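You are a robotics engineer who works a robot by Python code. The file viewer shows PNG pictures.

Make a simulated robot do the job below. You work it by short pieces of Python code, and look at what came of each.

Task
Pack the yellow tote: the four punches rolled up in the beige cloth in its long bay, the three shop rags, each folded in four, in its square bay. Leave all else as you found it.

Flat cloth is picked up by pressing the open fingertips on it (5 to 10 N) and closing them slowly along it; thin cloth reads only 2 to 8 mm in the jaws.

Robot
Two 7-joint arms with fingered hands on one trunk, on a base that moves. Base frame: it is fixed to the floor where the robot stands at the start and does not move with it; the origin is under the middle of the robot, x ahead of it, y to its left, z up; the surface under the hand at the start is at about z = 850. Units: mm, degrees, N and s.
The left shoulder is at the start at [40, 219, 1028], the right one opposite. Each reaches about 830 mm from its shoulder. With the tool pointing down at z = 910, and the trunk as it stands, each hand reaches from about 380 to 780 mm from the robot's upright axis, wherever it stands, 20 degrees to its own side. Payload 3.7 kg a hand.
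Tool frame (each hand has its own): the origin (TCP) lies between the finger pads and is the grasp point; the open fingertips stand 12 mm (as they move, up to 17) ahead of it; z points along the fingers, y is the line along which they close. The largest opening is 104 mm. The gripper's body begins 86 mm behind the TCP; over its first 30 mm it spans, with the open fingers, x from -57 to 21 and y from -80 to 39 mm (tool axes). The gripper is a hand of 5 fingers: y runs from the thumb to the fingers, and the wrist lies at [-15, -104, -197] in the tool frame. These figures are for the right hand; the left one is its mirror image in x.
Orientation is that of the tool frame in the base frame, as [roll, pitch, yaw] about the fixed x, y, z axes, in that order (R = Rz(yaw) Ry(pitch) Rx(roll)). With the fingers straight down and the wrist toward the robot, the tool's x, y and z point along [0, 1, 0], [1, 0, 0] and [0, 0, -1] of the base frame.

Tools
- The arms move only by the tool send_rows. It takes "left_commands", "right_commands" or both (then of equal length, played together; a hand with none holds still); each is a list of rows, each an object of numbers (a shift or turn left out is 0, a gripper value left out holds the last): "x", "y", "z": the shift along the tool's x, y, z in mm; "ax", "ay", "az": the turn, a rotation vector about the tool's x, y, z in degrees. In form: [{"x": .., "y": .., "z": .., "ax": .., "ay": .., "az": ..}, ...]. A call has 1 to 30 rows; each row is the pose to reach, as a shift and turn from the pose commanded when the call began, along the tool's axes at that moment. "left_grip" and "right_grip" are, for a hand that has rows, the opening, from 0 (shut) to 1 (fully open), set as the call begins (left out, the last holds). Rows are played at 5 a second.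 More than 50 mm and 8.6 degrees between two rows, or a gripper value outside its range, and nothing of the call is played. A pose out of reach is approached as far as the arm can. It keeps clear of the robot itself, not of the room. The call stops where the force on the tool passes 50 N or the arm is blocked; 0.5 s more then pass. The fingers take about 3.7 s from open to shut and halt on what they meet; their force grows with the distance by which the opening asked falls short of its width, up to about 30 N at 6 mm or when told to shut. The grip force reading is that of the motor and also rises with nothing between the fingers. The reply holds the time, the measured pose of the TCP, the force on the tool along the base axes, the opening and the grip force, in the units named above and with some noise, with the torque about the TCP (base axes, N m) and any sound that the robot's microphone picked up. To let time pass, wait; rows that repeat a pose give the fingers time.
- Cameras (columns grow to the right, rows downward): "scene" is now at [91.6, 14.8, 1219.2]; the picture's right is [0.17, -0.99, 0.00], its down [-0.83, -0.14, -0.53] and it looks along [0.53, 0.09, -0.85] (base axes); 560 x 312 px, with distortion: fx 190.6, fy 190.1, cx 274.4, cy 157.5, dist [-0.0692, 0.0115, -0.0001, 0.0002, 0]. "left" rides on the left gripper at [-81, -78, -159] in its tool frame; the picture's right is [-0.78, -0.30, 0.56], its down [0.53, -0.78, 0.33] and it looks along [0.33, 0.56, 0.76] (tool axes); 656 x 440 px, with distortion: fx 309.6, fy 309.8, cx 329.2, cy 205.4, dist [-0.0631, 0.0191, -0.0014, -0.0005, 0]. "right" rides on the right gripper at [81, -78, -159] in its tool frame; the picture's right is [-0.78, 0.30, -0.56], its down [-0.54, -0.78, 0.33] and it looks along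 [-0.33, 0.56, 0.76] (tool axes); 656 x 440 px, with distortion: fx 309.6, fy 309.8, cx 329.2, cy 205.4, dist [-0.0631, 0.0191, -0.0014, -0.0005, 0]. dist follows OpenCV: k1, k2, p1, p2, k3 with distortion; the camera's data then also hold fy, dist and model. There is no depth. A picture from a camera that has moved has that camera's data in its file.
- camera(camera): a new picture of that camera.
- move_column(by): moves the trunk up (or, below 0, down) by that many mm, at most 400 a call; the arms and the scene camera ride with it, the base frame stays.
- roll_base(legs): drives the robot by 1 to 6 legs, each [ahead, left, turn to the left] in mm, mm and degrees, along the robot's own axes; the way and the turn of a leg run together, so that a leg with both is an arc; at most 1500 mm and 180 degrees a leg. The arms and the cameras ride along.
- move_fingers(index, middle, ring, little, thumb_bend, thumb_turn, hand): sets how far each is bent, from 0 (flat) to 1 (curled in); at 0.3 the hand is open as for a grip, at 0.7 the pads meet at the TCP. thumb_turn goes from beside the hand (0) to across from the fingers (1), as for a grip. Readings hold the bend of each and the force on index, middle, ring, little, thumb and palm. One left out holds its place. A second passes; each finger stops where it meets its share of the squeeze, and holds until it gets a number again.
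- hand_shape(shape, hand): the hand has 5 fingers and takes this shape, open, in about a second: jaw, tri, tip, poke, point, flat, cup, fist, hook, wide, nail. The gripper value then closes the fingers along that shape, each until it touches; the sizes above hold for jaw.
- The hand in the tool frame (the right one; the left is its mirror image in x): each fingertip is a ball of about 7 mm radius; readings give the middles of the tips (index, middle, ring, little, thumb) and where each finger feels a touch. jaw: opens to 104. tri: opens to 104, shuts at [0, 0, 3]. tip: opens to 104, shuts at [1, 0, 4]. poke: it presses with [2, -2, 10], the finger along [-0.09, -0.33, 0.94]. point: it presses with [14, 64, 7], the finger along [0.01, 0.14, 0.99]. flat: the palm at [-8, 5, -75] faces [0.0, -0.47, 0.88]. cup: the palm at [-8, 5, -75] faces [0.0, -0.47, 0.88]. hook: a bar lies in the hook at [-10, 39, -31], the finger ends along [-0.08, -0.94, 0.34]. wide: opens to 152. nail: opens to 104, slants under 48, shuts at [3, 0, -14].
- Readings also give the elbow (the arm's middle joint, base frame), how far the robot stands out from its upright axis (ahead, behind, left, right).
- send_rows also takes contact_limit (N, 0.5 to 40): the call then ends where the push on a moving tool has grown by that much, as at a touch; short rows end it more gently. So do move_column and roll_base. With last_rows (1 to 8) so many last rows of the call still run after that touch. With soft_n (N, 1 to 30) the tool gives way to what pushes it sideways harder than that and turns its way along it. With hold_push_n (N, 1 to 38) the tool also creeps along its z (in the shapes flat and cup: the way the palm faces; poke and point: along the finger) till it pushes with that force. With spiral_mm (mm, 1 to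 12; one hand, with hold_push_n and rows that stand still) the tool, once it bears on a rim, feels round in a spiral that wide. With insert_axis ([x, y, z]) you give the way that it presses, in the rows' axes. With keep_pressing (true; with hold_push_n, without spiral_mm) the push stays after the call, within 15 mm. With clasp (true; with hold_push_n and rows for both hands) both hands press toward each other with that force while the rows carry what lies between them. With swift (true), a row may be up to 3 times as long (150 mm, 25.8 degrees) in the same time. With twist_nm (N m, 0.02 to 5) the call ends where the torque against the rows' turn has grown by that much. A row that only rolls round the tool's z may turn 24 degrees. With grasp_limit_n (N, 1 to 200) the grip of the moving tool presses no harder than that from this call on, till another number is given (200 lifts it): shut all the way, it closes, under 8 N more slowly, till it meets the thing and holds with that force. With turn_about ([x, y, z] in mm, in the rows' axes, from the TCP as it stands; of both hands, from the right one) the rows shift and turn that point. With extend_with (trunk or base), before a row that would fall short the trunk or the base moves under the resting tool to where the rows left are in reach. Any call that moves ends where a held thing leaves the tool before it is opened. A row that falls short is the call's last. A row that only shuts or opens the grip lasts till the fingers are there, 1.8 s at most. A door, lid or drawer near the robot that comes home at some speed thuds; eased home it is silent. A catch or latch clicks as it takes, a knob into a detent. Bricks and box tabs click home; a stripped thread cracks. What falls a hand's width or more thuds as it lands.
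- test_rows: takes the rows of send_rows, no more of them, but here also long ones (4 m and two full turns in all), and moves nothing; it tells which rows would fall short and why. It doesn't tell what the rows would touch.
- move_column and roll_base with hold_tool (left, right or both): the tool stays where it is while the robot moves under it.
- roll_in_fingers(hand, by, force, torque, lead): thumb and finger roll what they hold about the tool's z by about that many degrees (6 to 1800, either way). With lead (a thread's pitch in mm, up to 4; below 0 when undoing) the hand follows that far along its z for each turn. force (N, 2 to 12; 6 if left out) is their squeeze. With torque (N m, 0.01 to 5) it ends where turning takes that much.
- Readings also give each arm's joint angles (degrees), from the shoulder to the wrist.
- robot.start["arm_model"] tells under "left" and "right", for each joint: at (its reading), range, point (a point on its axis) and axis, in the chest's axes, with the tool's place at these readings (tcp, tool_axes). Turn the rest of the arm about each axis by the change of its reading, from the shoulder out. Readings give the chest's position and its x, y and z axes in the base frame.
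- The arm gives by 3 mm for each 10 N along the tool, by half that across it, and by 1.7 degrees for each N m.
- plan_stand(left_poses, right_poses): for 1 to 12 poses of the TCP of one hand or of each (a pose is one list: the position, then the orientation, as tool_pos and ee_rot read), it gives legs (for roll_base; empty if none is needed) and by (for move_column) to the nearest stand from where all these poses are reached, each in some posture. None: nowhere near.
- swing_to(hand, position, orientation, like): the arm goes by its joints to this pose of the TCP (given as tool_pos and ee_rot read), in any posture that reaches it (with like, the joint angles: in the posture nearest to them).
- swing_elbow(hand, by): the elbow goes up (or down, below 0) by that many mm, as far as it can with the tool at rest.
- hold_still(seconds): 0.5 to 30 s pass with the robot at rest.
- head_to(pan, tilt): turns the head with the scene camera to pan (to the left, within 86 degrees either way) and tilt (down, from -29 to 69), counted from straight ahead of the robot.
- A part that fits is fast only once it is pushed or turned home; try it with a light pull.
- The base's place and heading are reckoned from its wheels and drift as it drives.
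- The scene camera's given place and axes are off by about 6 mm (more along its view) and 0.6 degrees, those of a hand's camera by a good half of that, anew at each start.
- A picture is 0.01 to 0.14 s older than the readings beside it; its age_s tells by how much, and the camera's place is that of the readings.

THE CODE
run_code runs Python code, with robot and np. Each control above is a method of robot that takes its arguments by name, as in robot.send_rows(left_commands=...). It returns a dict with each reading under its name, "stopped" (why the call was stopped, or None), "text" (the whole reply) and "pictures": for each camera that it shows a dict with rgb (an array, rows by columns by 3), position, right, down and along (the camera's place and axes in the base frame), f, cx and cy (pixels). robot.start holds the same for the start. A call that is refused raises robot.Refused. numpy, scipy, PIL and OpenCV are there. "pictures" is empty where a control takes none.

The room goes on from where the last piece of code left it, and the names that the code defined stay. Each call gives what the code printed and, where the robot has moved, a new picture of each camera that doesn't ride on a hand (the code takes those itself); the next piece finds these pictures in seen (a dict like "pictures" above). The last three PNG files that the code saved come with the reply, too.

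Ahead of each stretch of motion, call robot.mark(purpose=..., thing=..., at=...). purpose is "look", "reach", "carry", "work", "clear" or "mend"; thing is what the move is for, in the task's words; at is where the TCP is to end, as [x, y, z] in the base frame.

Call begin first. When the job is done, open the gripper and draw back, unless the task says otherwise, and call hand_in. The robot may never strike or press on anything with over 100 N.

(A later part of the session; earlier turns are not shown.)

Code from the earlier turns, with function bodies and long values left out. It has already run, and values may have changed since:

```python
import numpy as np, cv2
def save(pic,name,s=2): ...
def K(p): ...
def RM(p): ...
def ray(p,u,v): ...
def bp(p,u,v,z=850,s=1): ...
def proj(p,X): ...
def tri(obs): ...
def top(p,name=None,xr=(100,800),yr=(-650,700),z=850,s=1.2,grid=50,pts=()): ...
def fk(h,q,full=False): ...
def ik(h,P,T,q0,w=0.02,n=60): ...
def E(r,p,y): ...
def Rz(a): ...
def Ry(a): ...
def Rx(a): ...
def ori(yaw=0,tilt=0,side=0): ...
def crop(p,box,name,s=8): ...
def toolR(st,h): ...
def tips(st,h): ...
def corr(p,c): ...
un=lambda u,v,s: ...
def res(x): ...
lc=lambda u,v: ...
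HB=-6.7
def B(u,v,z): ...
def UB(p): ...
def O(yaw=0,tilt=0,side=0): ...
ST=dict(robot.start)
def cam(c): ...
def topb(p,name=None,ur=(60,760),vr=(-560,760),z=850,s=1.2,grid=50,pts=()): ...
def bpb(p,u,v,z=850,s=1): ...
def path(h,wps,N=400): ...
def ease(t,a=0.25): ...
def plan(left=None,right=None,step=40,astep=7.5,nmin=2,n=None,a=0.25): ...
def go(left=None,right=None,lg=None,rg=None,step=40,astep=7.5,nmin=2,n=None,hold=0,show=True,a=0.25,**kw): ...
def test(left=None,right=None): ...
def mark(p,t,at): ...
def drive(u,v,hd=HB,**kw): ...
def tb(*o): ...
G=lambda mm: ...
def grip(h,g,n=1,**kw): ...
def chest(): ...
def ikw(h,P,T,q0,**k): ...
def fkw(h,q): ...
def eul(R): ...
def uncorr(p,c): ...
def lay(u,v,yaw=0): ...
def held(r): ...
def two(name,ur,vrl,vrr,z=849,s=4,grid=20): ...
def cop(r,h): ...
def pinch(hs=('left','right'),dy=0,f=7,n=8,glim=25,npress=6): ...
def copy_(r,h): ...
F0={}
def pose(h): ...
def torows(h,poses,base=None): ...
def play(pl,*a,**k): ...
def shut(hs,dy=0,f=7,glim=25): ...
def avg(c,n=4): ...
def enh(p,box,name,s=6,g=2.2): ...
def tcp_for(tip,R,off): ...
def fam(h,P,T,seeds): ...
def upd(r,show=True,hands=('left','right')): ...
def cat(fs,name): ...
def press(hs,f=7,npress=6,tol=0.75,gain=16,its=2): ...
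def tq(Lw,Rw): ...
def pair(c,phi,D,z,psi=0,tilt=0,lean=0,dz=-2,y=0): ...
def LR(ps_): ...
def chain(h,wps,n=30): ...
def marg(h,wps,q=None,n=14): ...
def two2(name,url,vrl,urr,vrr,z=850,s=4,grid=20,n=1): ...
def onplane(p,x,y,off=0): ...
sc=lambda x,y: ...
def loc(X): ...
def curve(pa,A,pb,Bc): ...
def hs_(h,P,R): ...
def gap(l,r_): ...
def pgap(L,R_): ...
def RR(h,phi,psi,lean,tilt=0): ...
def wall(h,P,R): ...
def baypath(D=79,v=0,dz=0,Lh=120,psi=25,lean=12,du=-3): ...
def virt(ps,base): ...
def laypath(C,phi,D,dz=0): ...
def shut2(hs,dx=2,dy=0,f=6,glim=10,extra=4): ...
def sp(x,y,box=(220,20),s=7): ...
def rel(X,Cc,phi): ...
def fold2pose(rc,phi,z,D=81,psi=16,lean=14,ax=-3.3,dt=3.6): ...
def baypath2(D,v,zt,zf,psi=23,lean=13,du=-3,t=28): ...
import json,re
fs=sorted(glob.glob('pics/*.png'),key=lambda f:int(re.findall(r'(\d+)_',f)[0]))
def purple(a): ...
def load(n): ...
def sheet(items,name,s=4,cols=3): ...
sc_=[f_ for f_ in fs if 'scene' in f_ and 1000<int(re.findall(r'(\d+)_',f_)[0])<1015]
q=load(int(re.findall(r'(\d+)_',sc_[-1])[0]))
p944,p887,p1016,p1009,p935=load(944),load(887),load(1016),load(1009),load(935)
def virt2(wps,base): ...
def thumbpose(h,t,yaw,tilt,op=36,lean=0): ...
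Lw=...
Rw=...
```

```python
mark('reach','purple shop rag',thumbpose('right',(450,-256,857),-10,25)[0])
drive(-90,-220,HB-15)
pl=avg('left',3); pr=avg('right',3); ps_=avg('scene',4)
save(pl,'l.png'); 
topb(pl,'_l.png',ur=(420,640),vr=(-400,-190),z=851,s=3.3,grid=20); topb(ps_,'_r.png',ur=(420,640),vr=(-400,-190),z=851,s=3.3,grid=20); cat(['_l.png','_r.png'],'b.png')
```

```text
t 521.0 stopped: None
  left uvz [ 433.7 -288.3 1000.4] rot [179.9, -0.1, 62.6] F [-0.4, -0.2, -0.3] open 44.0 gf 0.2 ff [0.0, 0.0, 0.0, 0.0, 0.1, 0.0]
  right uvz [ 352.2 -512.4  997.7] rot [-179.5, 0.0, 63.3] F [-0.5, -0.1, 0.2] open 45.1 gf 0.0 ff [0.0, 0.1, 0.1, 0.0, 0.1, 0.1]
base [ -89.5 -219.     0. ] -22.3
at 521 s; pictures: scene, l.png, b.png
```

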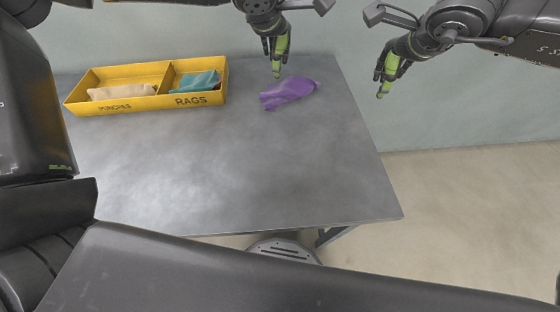

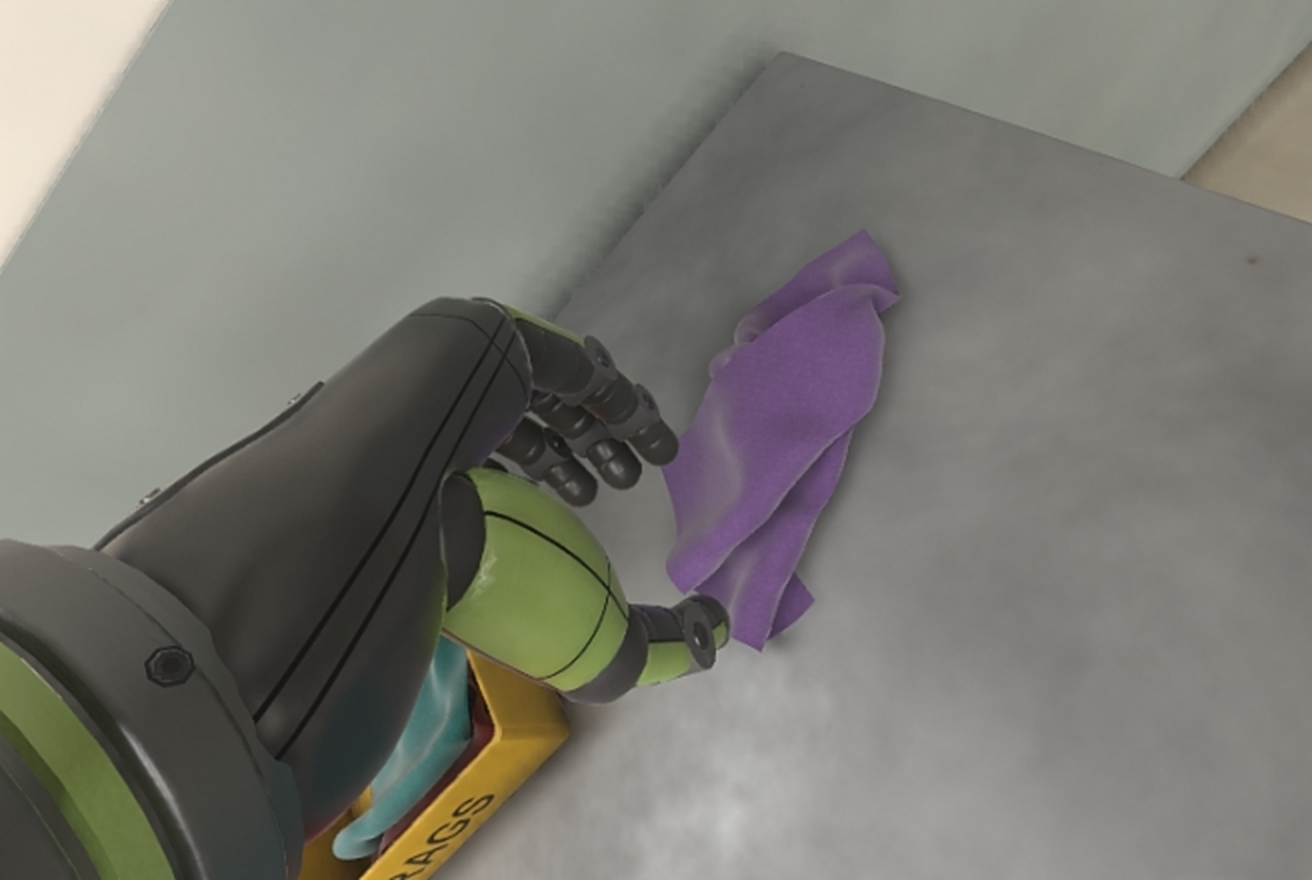

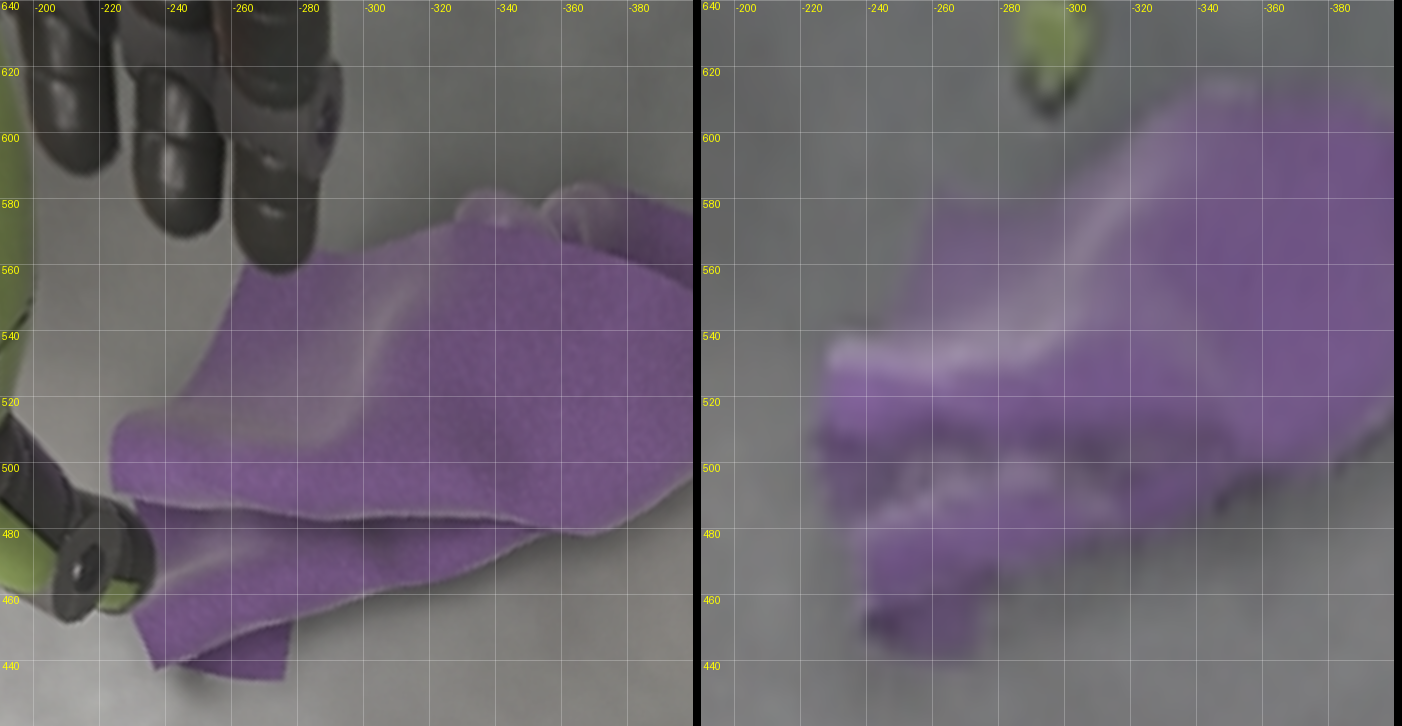

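```python
Lw=[thumbpose('left',(530,-250,950),-62,12),thumbpose('left',(555,-258,885),-85,20)]
Rw=[thumbpose('right',(365,-380,940),-12,15),thumbpose('right',(432,-264,880),-8,25)]
print(pgap(Lw,Rw),tq(Lw,Rw),wall('left',*Lw[-1]))
r=go(Lw,Rw,lg=G(36),rg=G(36),step=25,astep=6)
pl=avg('left',3); pr=avg('right',3)
save(pl,'l.png'); save(pr,'r.png')
topb(pl,'_l.png',ur=(400,620),vr=(-390,-190),z=850,s=3.5,grid=20,pts=[UB(t) for t in tips(ST,'left')]); topb(pr,'_r.png',ur=(400,620),vr=(-390,-190),z=850,s=3.5,grid=20,pts=[UB(t) for t in tips(ST,'right')]); cat(['_l.png','_r.png'],'b.png')
print([UB(t) for t in tips(ST,'left')],[UB(t) for t in tips(ST,'right')])
```

```text
(23.3, 0, 0) every row is in reach (76.4, 2, 4)
t 525.2 stopped: None
  left uvz [ 557.3 -280.   896.8] rot [160.0, 0.3, -1.5] F [0.0, 0.3, -0.7] open 36.1 gf 0.1 ff [0.0, 0.0, 0.1, 0.0, 0.0, 0.1]
  right uvz [ 454.8 -266.5  892.8] rot [155.0, 0.3, 75.1] F [-0.1, -0.6, -0.8] open 37.0 gf 0.1 ff [0.1, 0.0, 0.0, 0.0, 0.1, 0.0]
[array([ 553.2, -304.8,  901.2]), array([ 570.5, -303.9,  901.5]), array([ 586.7, -302.1,  905.7]), array([ 601.5, -297.3,  917. ]), array([ 555.2, -256.1,  884.7])] [array([ 480. , -263.8,  899.3]), array([ 477.9, -280. ,  899.7]), array([ 474.3, -297. ,  903.7]), array([ 468.7, -312.2,  915.5]), array([ 431.8, -263.5,  878.7])]
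at 525 s; pictures: scene, l.png, r.png, b.png
```

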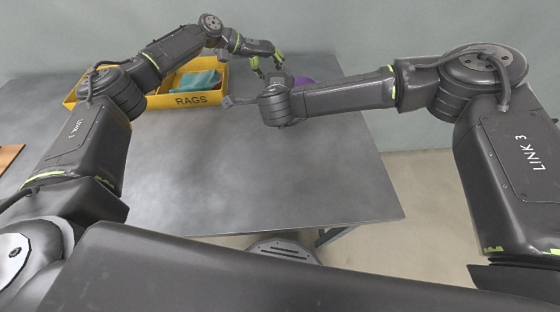

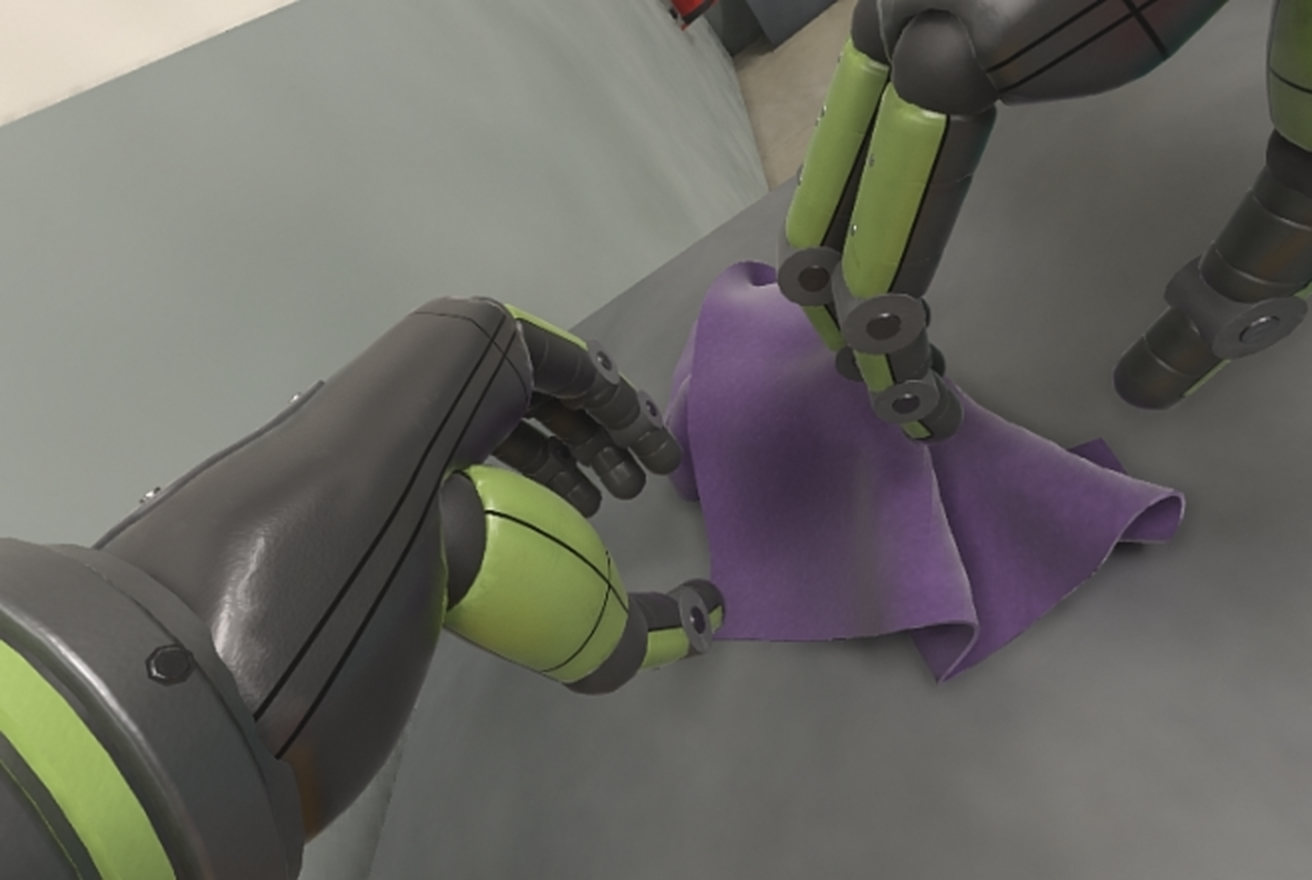

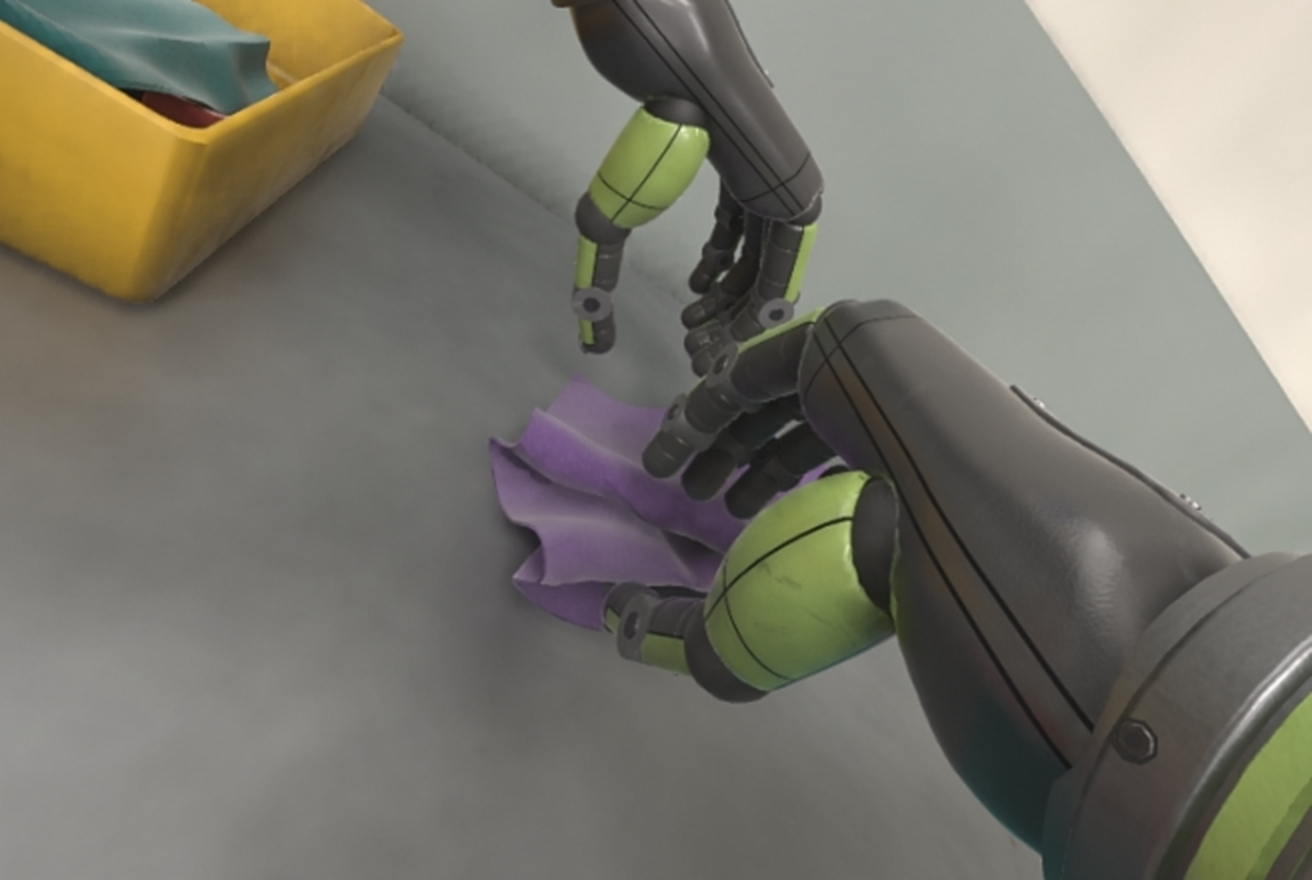

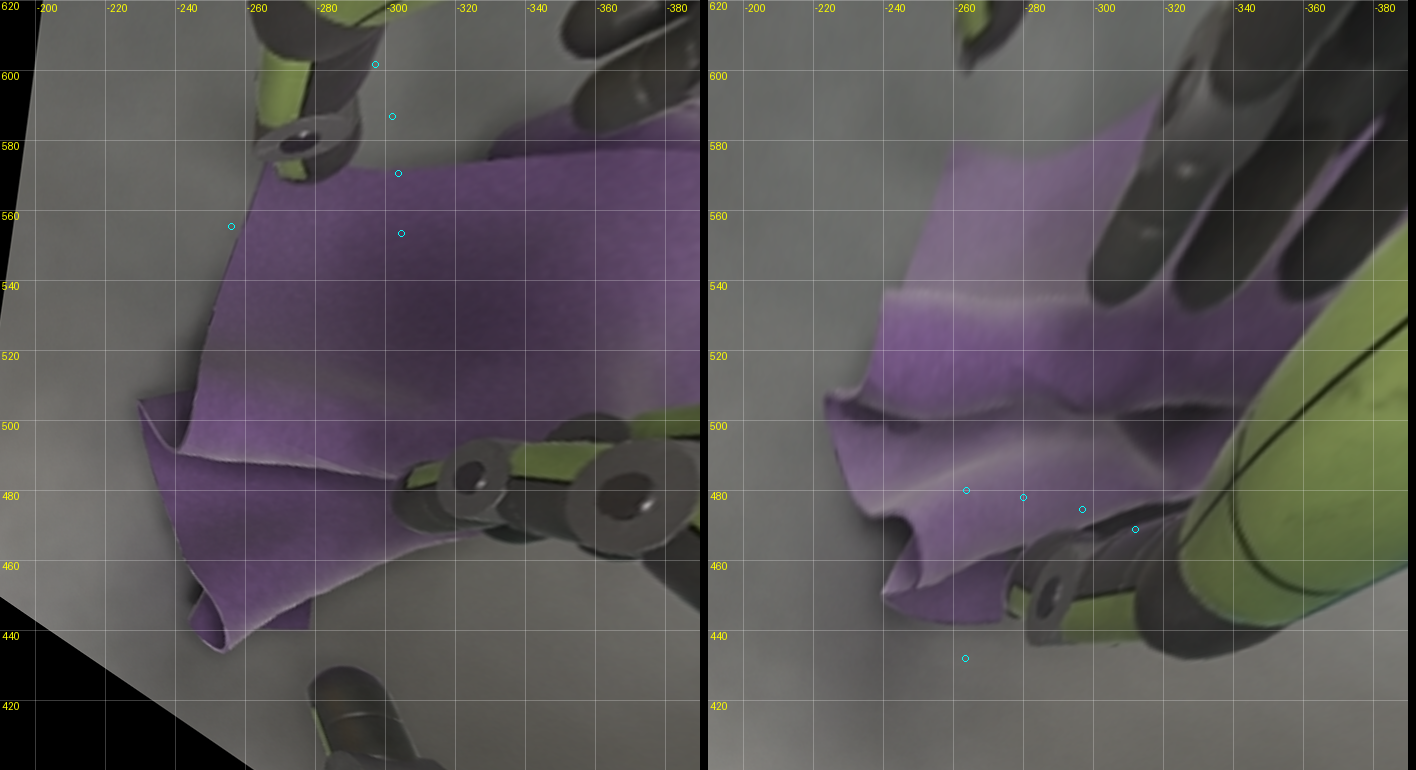

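```python
Lw=[thumbpose('left',(555.5,-264,870),-85,20),thumbpose('left',(556,-266.5,859),-85,20)]
Rw=[thumbpose('right',(440,-264,863),-8,26),thumbpose('right',(448.5,-264,859),-8,26)]
print(pgap(Lw,Rw))
r=go(Lw,Rw,step=8)
for h in ('left','right'): F0[h]=(np.array(ST[h+'_contact_force']),np.array(ST[h+'_moment']))
r=upd(robot.send_rows(left_commands=[{'x':0}]*5,right_commands=[{'x':0}]*5,hold_push_n=4))
pl=avg('left',2); pr=avg('right',2)
save(pl,'l.png'); save(pr,'r.png')
topb(pl,'_l.png',ur=(400,620),vr=(-390,-190),z=850,s=3.5,grid=20,pts=[UB(t) for t in tips(ST,'left')]); topb(pr,'_r.png',ur=(400,620),vr=(-390,-190),z=850,s=3.5,grid=20,pts=[UB(t) for t in tips(ST,'right')]); cat(['_l.png','_r.png'],'b.png')
print([UB(t) for t in tips(ST,'left')],[UB(t) for t in tips(ST,'right')])
```

```text
(42.3, 5, 10)
t 526.7 stopped: None
  left uvz [ 557.9 -290.3  870.5] rot [159.8, -0.1, -2.0] F [-0.1, 0.2, -0.6] open 36.1 gf 0.1 ff [0.1, 0.0, 0.0, 0.0, 0.0, 0.0]
  right uvz [ 469.4 -266.9  873.8] rot [154.0, 0.1, 75.6] F [-0.3, -1.0, -1.0] open 37.0 gf 0.0 ff [0.0, 0.0, 0.0, 0.0, 0.0, 0.1]
t 528.2 stopped: None
  left uvz [ 558.6 -291.2  868.1] rot [159.8, -0.2, -1.9] F [-0.3, 0.6, 3.4] open 37.8 gf 0.1 ff [0.0, 0.1, 0.1, 0.0, 0.0, 0.1]
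  right uvz [ 473.  -266.9  869.3] rot [154.0, -0.1, 75.5] F [-0.5, -0.5, 4.8] open 35.3 gf 0.1 ff [0.1, 0.0, 0.0, 0.1, 0.0, 0.0]
[array([ 554.3, -316. ,  872.6]), array([ 571.6, -315.2,  873. ]), array([ 587.8, -313.5,  877.3]), array([ 602.5, -308.7,  888.7]), array([ 557.5, -269. ,  857.3])] [array([ 498. , -264.1,  876.2]), array([ 496.1, -280.3,  876.6]), array([ 492.5, -297.4,  880.4]), array([ 486.8, -312.7,  892.1]), array([ 453.3, -263.9,  856.3])]
at 528 s; pictures: scene, l.png, r.png, b.png
```

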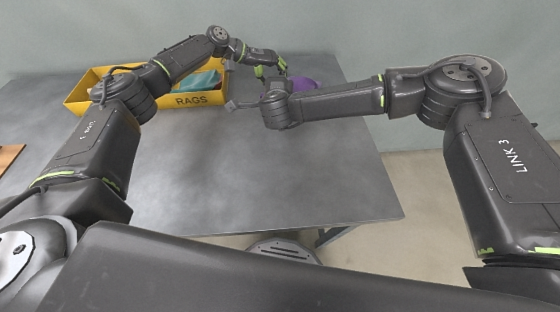

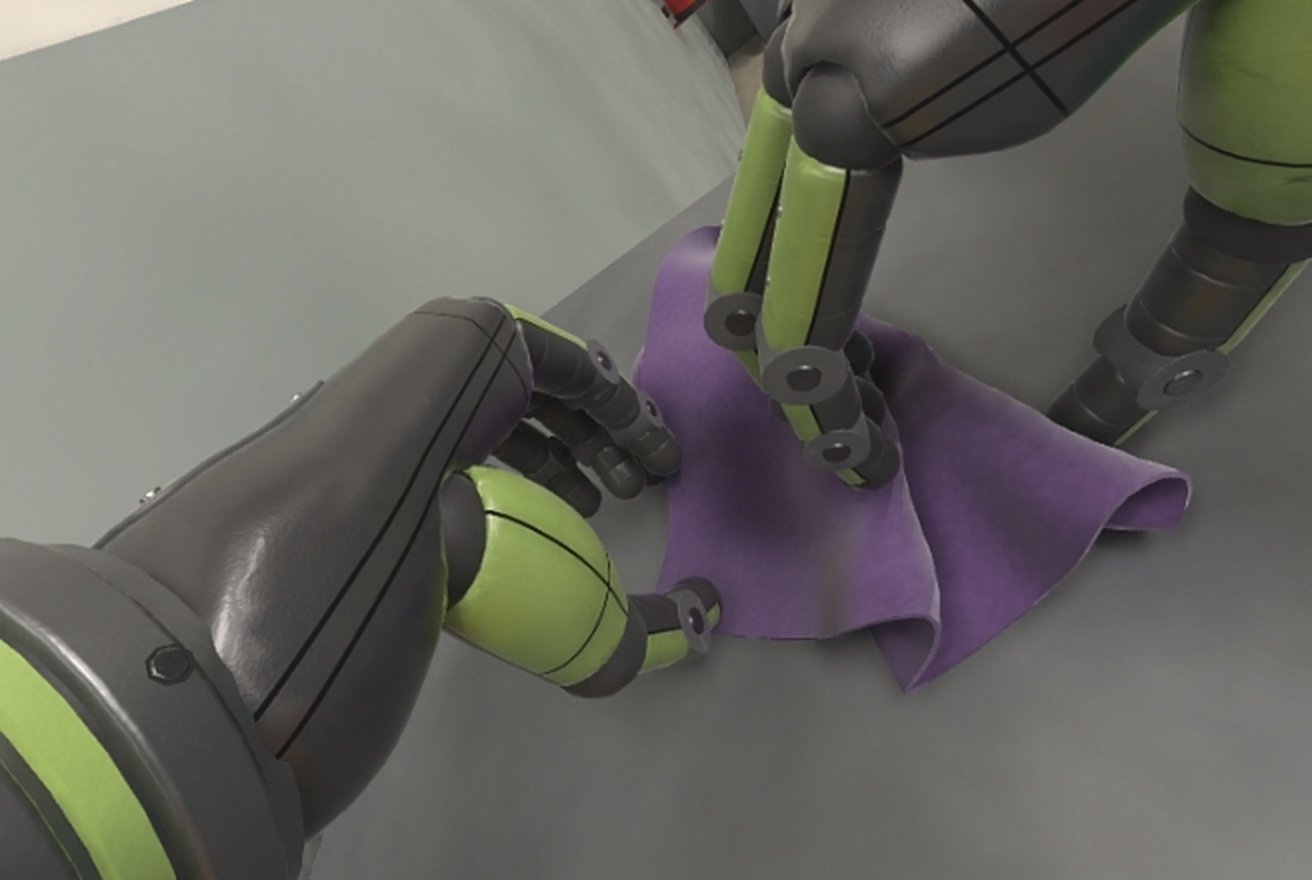

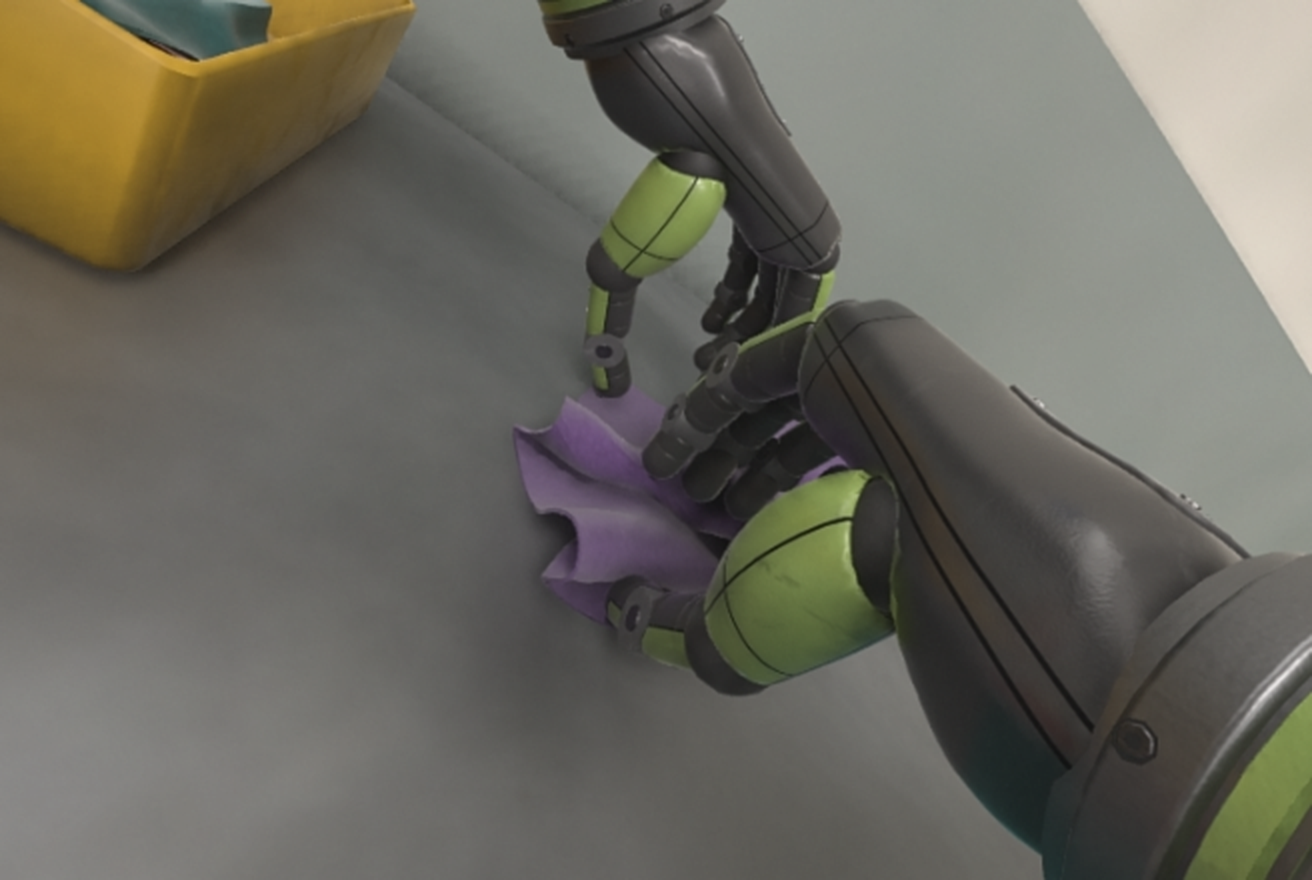

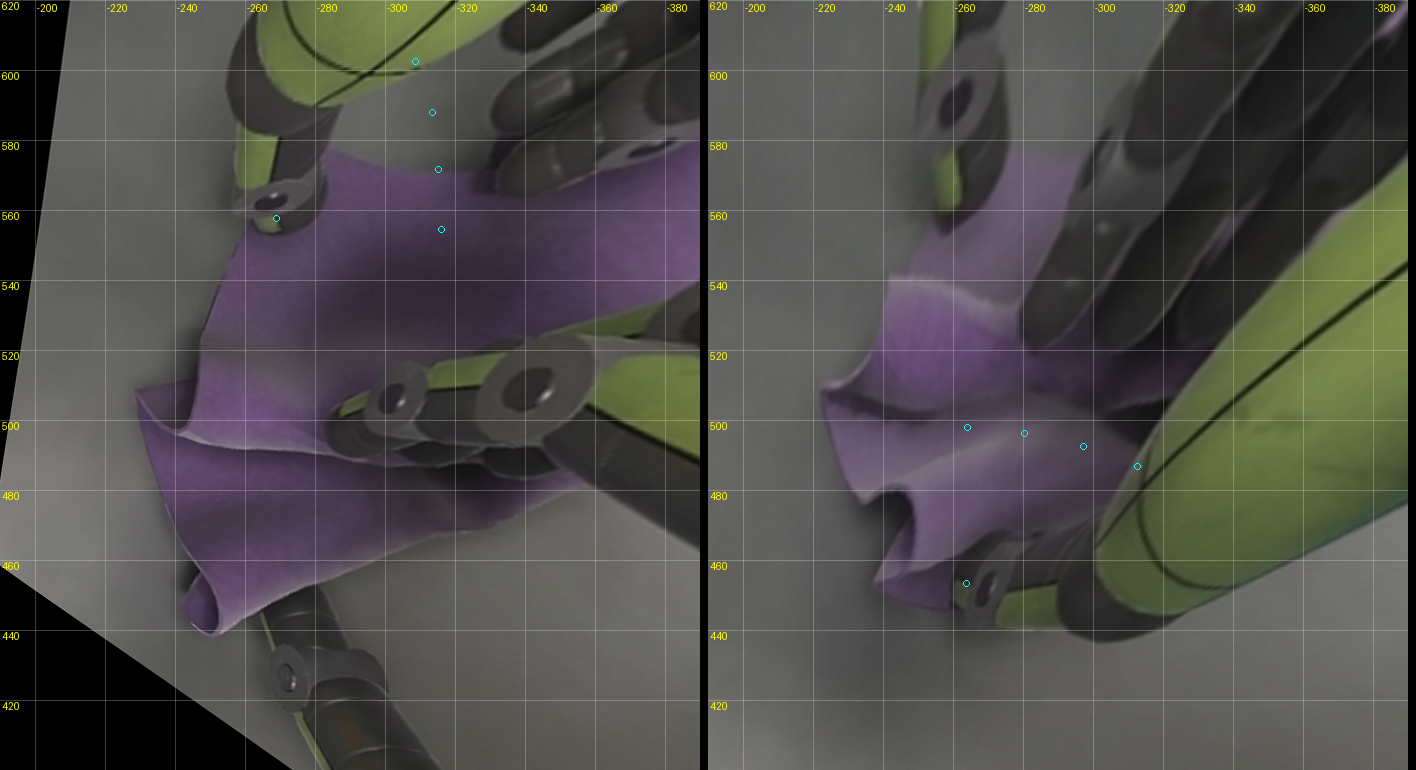

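```python
tl=UB(tips(ST,'left')[4]); tr=UB(tips(ST,'right')[4])
Lw=[thumbpose('left',(561,-250,tl[2]),-88,19,op=35)]
Rw=[thumbpose('right',(415,-261,tr[2]),-16,24,op=33),thumbpose('right',(362,-252,tr[2]),-42,19,op=33)]
print(pgap(Lw,Rw),tq(Lw,Rw),wall('left',*Lw[-1]))
mark('work','purple shop rag',Rw[-1][0])
r=go(Lw,Rw,step=9,astep=3.5,hold_push_n=4)
pl=avg('left',2); pr=avg('right',2)
save(pl,'l.png'); save(pr,'r.png')
topb(pl,'_l.png',ur=(320,620),vr=(-420,-190),z=850,s=3,grid=20,pts=[UB(t) for t in tips(ST,'left')]); topb(pr,'_r.png',ur=(320,620),vr=(-420,-190),z=850,s=3,grid=20,pts=[UB(t) for t in tips(ST,'right')]); cat(['_l.png','_r.png'],'b.png')
print([UB(t) for t in tips(ST,'left')],[UB(t) for t in tips(ST,'right')])
```

```text
(41.2, 5, 10) every row is in reach (50.5, 2, 4)
t 532.1 stopped: None
  left uvz [ 561.4 -276.2  869.1] rot [160.9, -0.5, -4.5] F [-0.6, -1.1, 8.2] open 35.3 gf 0.0 ff [0.0, 0.0, 0.0, 0.0, 1.0, 0.1]
  right uvz [ 381.7 -268.   867.2] rot [160.9, -0.3, 41.3] F [1.6, -2.0, 12.7] open 37.8 gf 0.0 ff [0.1, 0.1, 0.0, 0.0, 1.0, 0.0]
[array([ 556. , -300.8,  873.1]), array([ 573.3, -300.8,  873.5]), array([ 589.8, -299.7,  877.5]), array([ 605.5, -296.5,  890.5]), array([ 560.2, -251.8,  856.6])] [array([ 404.5, -280.2,  871.2]), array([ 393.8, -292.5,  871.4]), array([ 380.5, -305.1,  875.6]), array([ 368.7, -314.6,  887.4]), array([ 365.4, -253.6,  857.2])]
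at 532 s; pictures: scene, l.png, r.png, b.png
```

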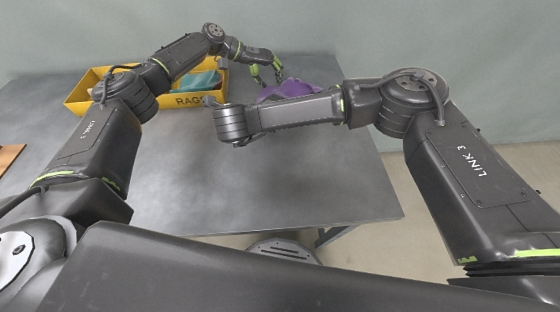

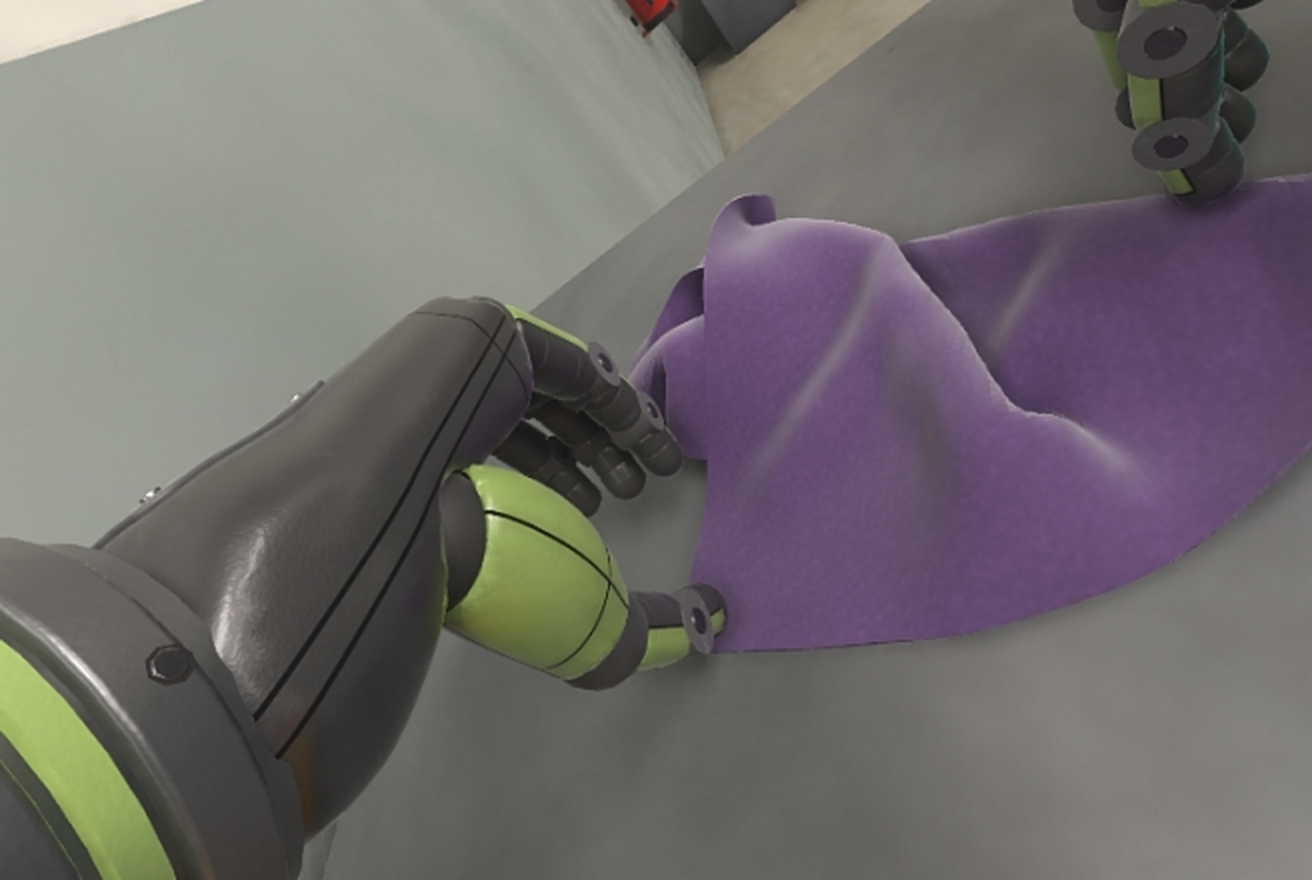

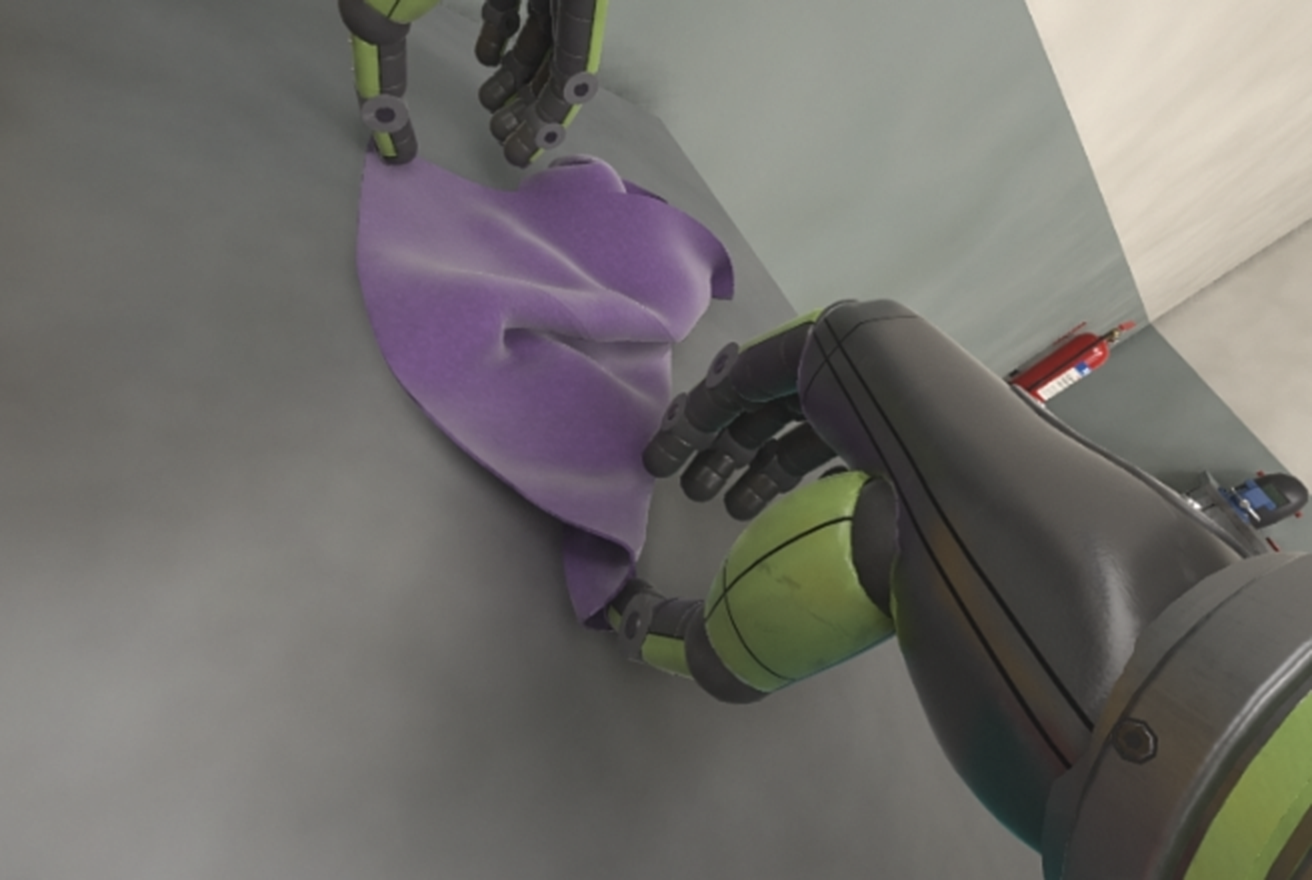

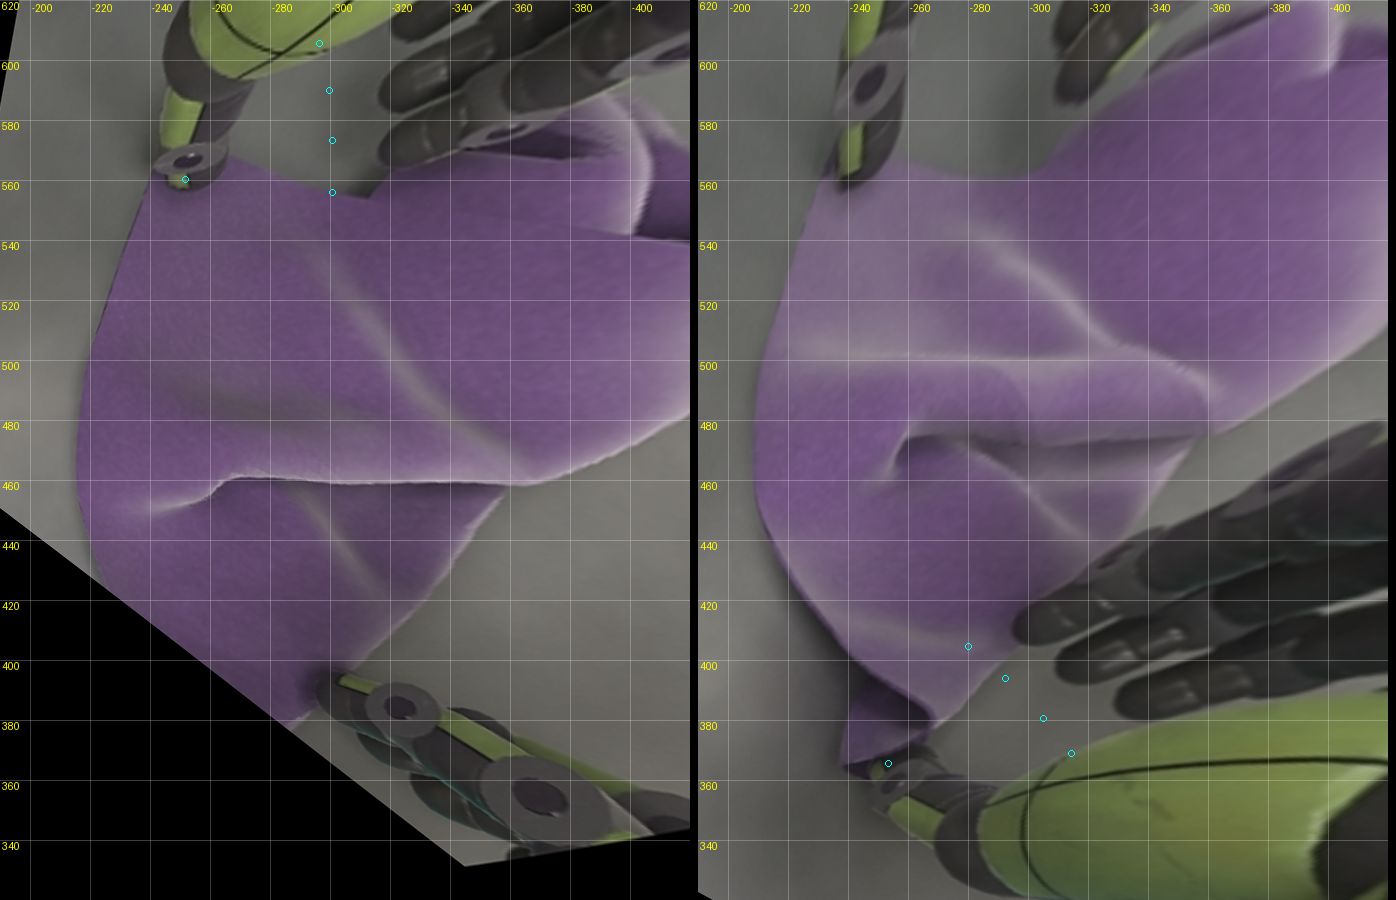

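```python
tl=UB(tips(ST,'left')[4]); tr=UB(tips(ST,'right')[4])
Lw=[thumbpose('left',(563,-232,tl[2]+1.2),-92,16,op=34)]
Rw=[thumbpose('right',(340,-266,tr[2]+2),-50,17,op=36),thumbpose('right',(319,-274,tr[2]+2),-62,15,op=36)]
print(pgap(Lw,Rw),tq(Lw,Rw),wall('left',*Lw[-1]))
mark('work','purple shop rag',Rw[-1][0])
r=go(Lw,Rw,step=7,astep=3,hold_push_n=1.5)
pl=avg('left',2); pr=avg('right',2)
save(pl,'l.png'); save(pr,'r.png')
topb(pl,'_l.png',ur=(280,620),vr=(-420,-190),z=850,s=3,grid=20,pts=[UB(t) for t in tips(ST,'left')]); topb(pr,'_r.png',ur=(280,620),vr=(-420,-190),z=850,s=3,grid=20,pts=[UB(t) for t in tips(ST,'right')]); cat(['_l.png','_r.png'],'b.png')
print([UB(t) for t in tips(ST,'left')],[UB(t) for t in tips(ST,'right')])
```

```text
(91.5, 0, 0) every row is in reach (50.4, 2, 4)
t 535.3 stopped: None
  left uvz [ 562.9 -253.2  866.5] rot [164.0, 0.3, -8.7] F [-0.3, -0.4, 2.5] open 36.7 gf 0.1 ff [0.0, 0.1, 0.0, 0.1, 0.1, 0.1]
  right uvz [ 328.3 -294.3  867. ] rot [164.9, 0.4, 21.4] F [-0.1, -0.4, 0.2] open 37.8 gf 0.0 ff [0.0, 0.0, 0.1, 0.1, 0.7, 0.1]
[array([ 555.7, -277.5,  869.2]), array([ 573. , -278.8,  869.4]), array([ 589.6, -279.1,  873.2]), array([ 605.6, -277.8,  886.1]), array([ 563.7, -229.5,  856.2])] [array([ 345.7, -313.7,  869.1]), array([ 331.5, -321.7,  869.5]), array([ 314.9, -329.2,  874.1]), array([ 301.1, -334.8,  886.2]), array([ 316.3, -273. ,  858.3])]
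at 535 s; pictures: scene, l.png, r.png, b.png
```

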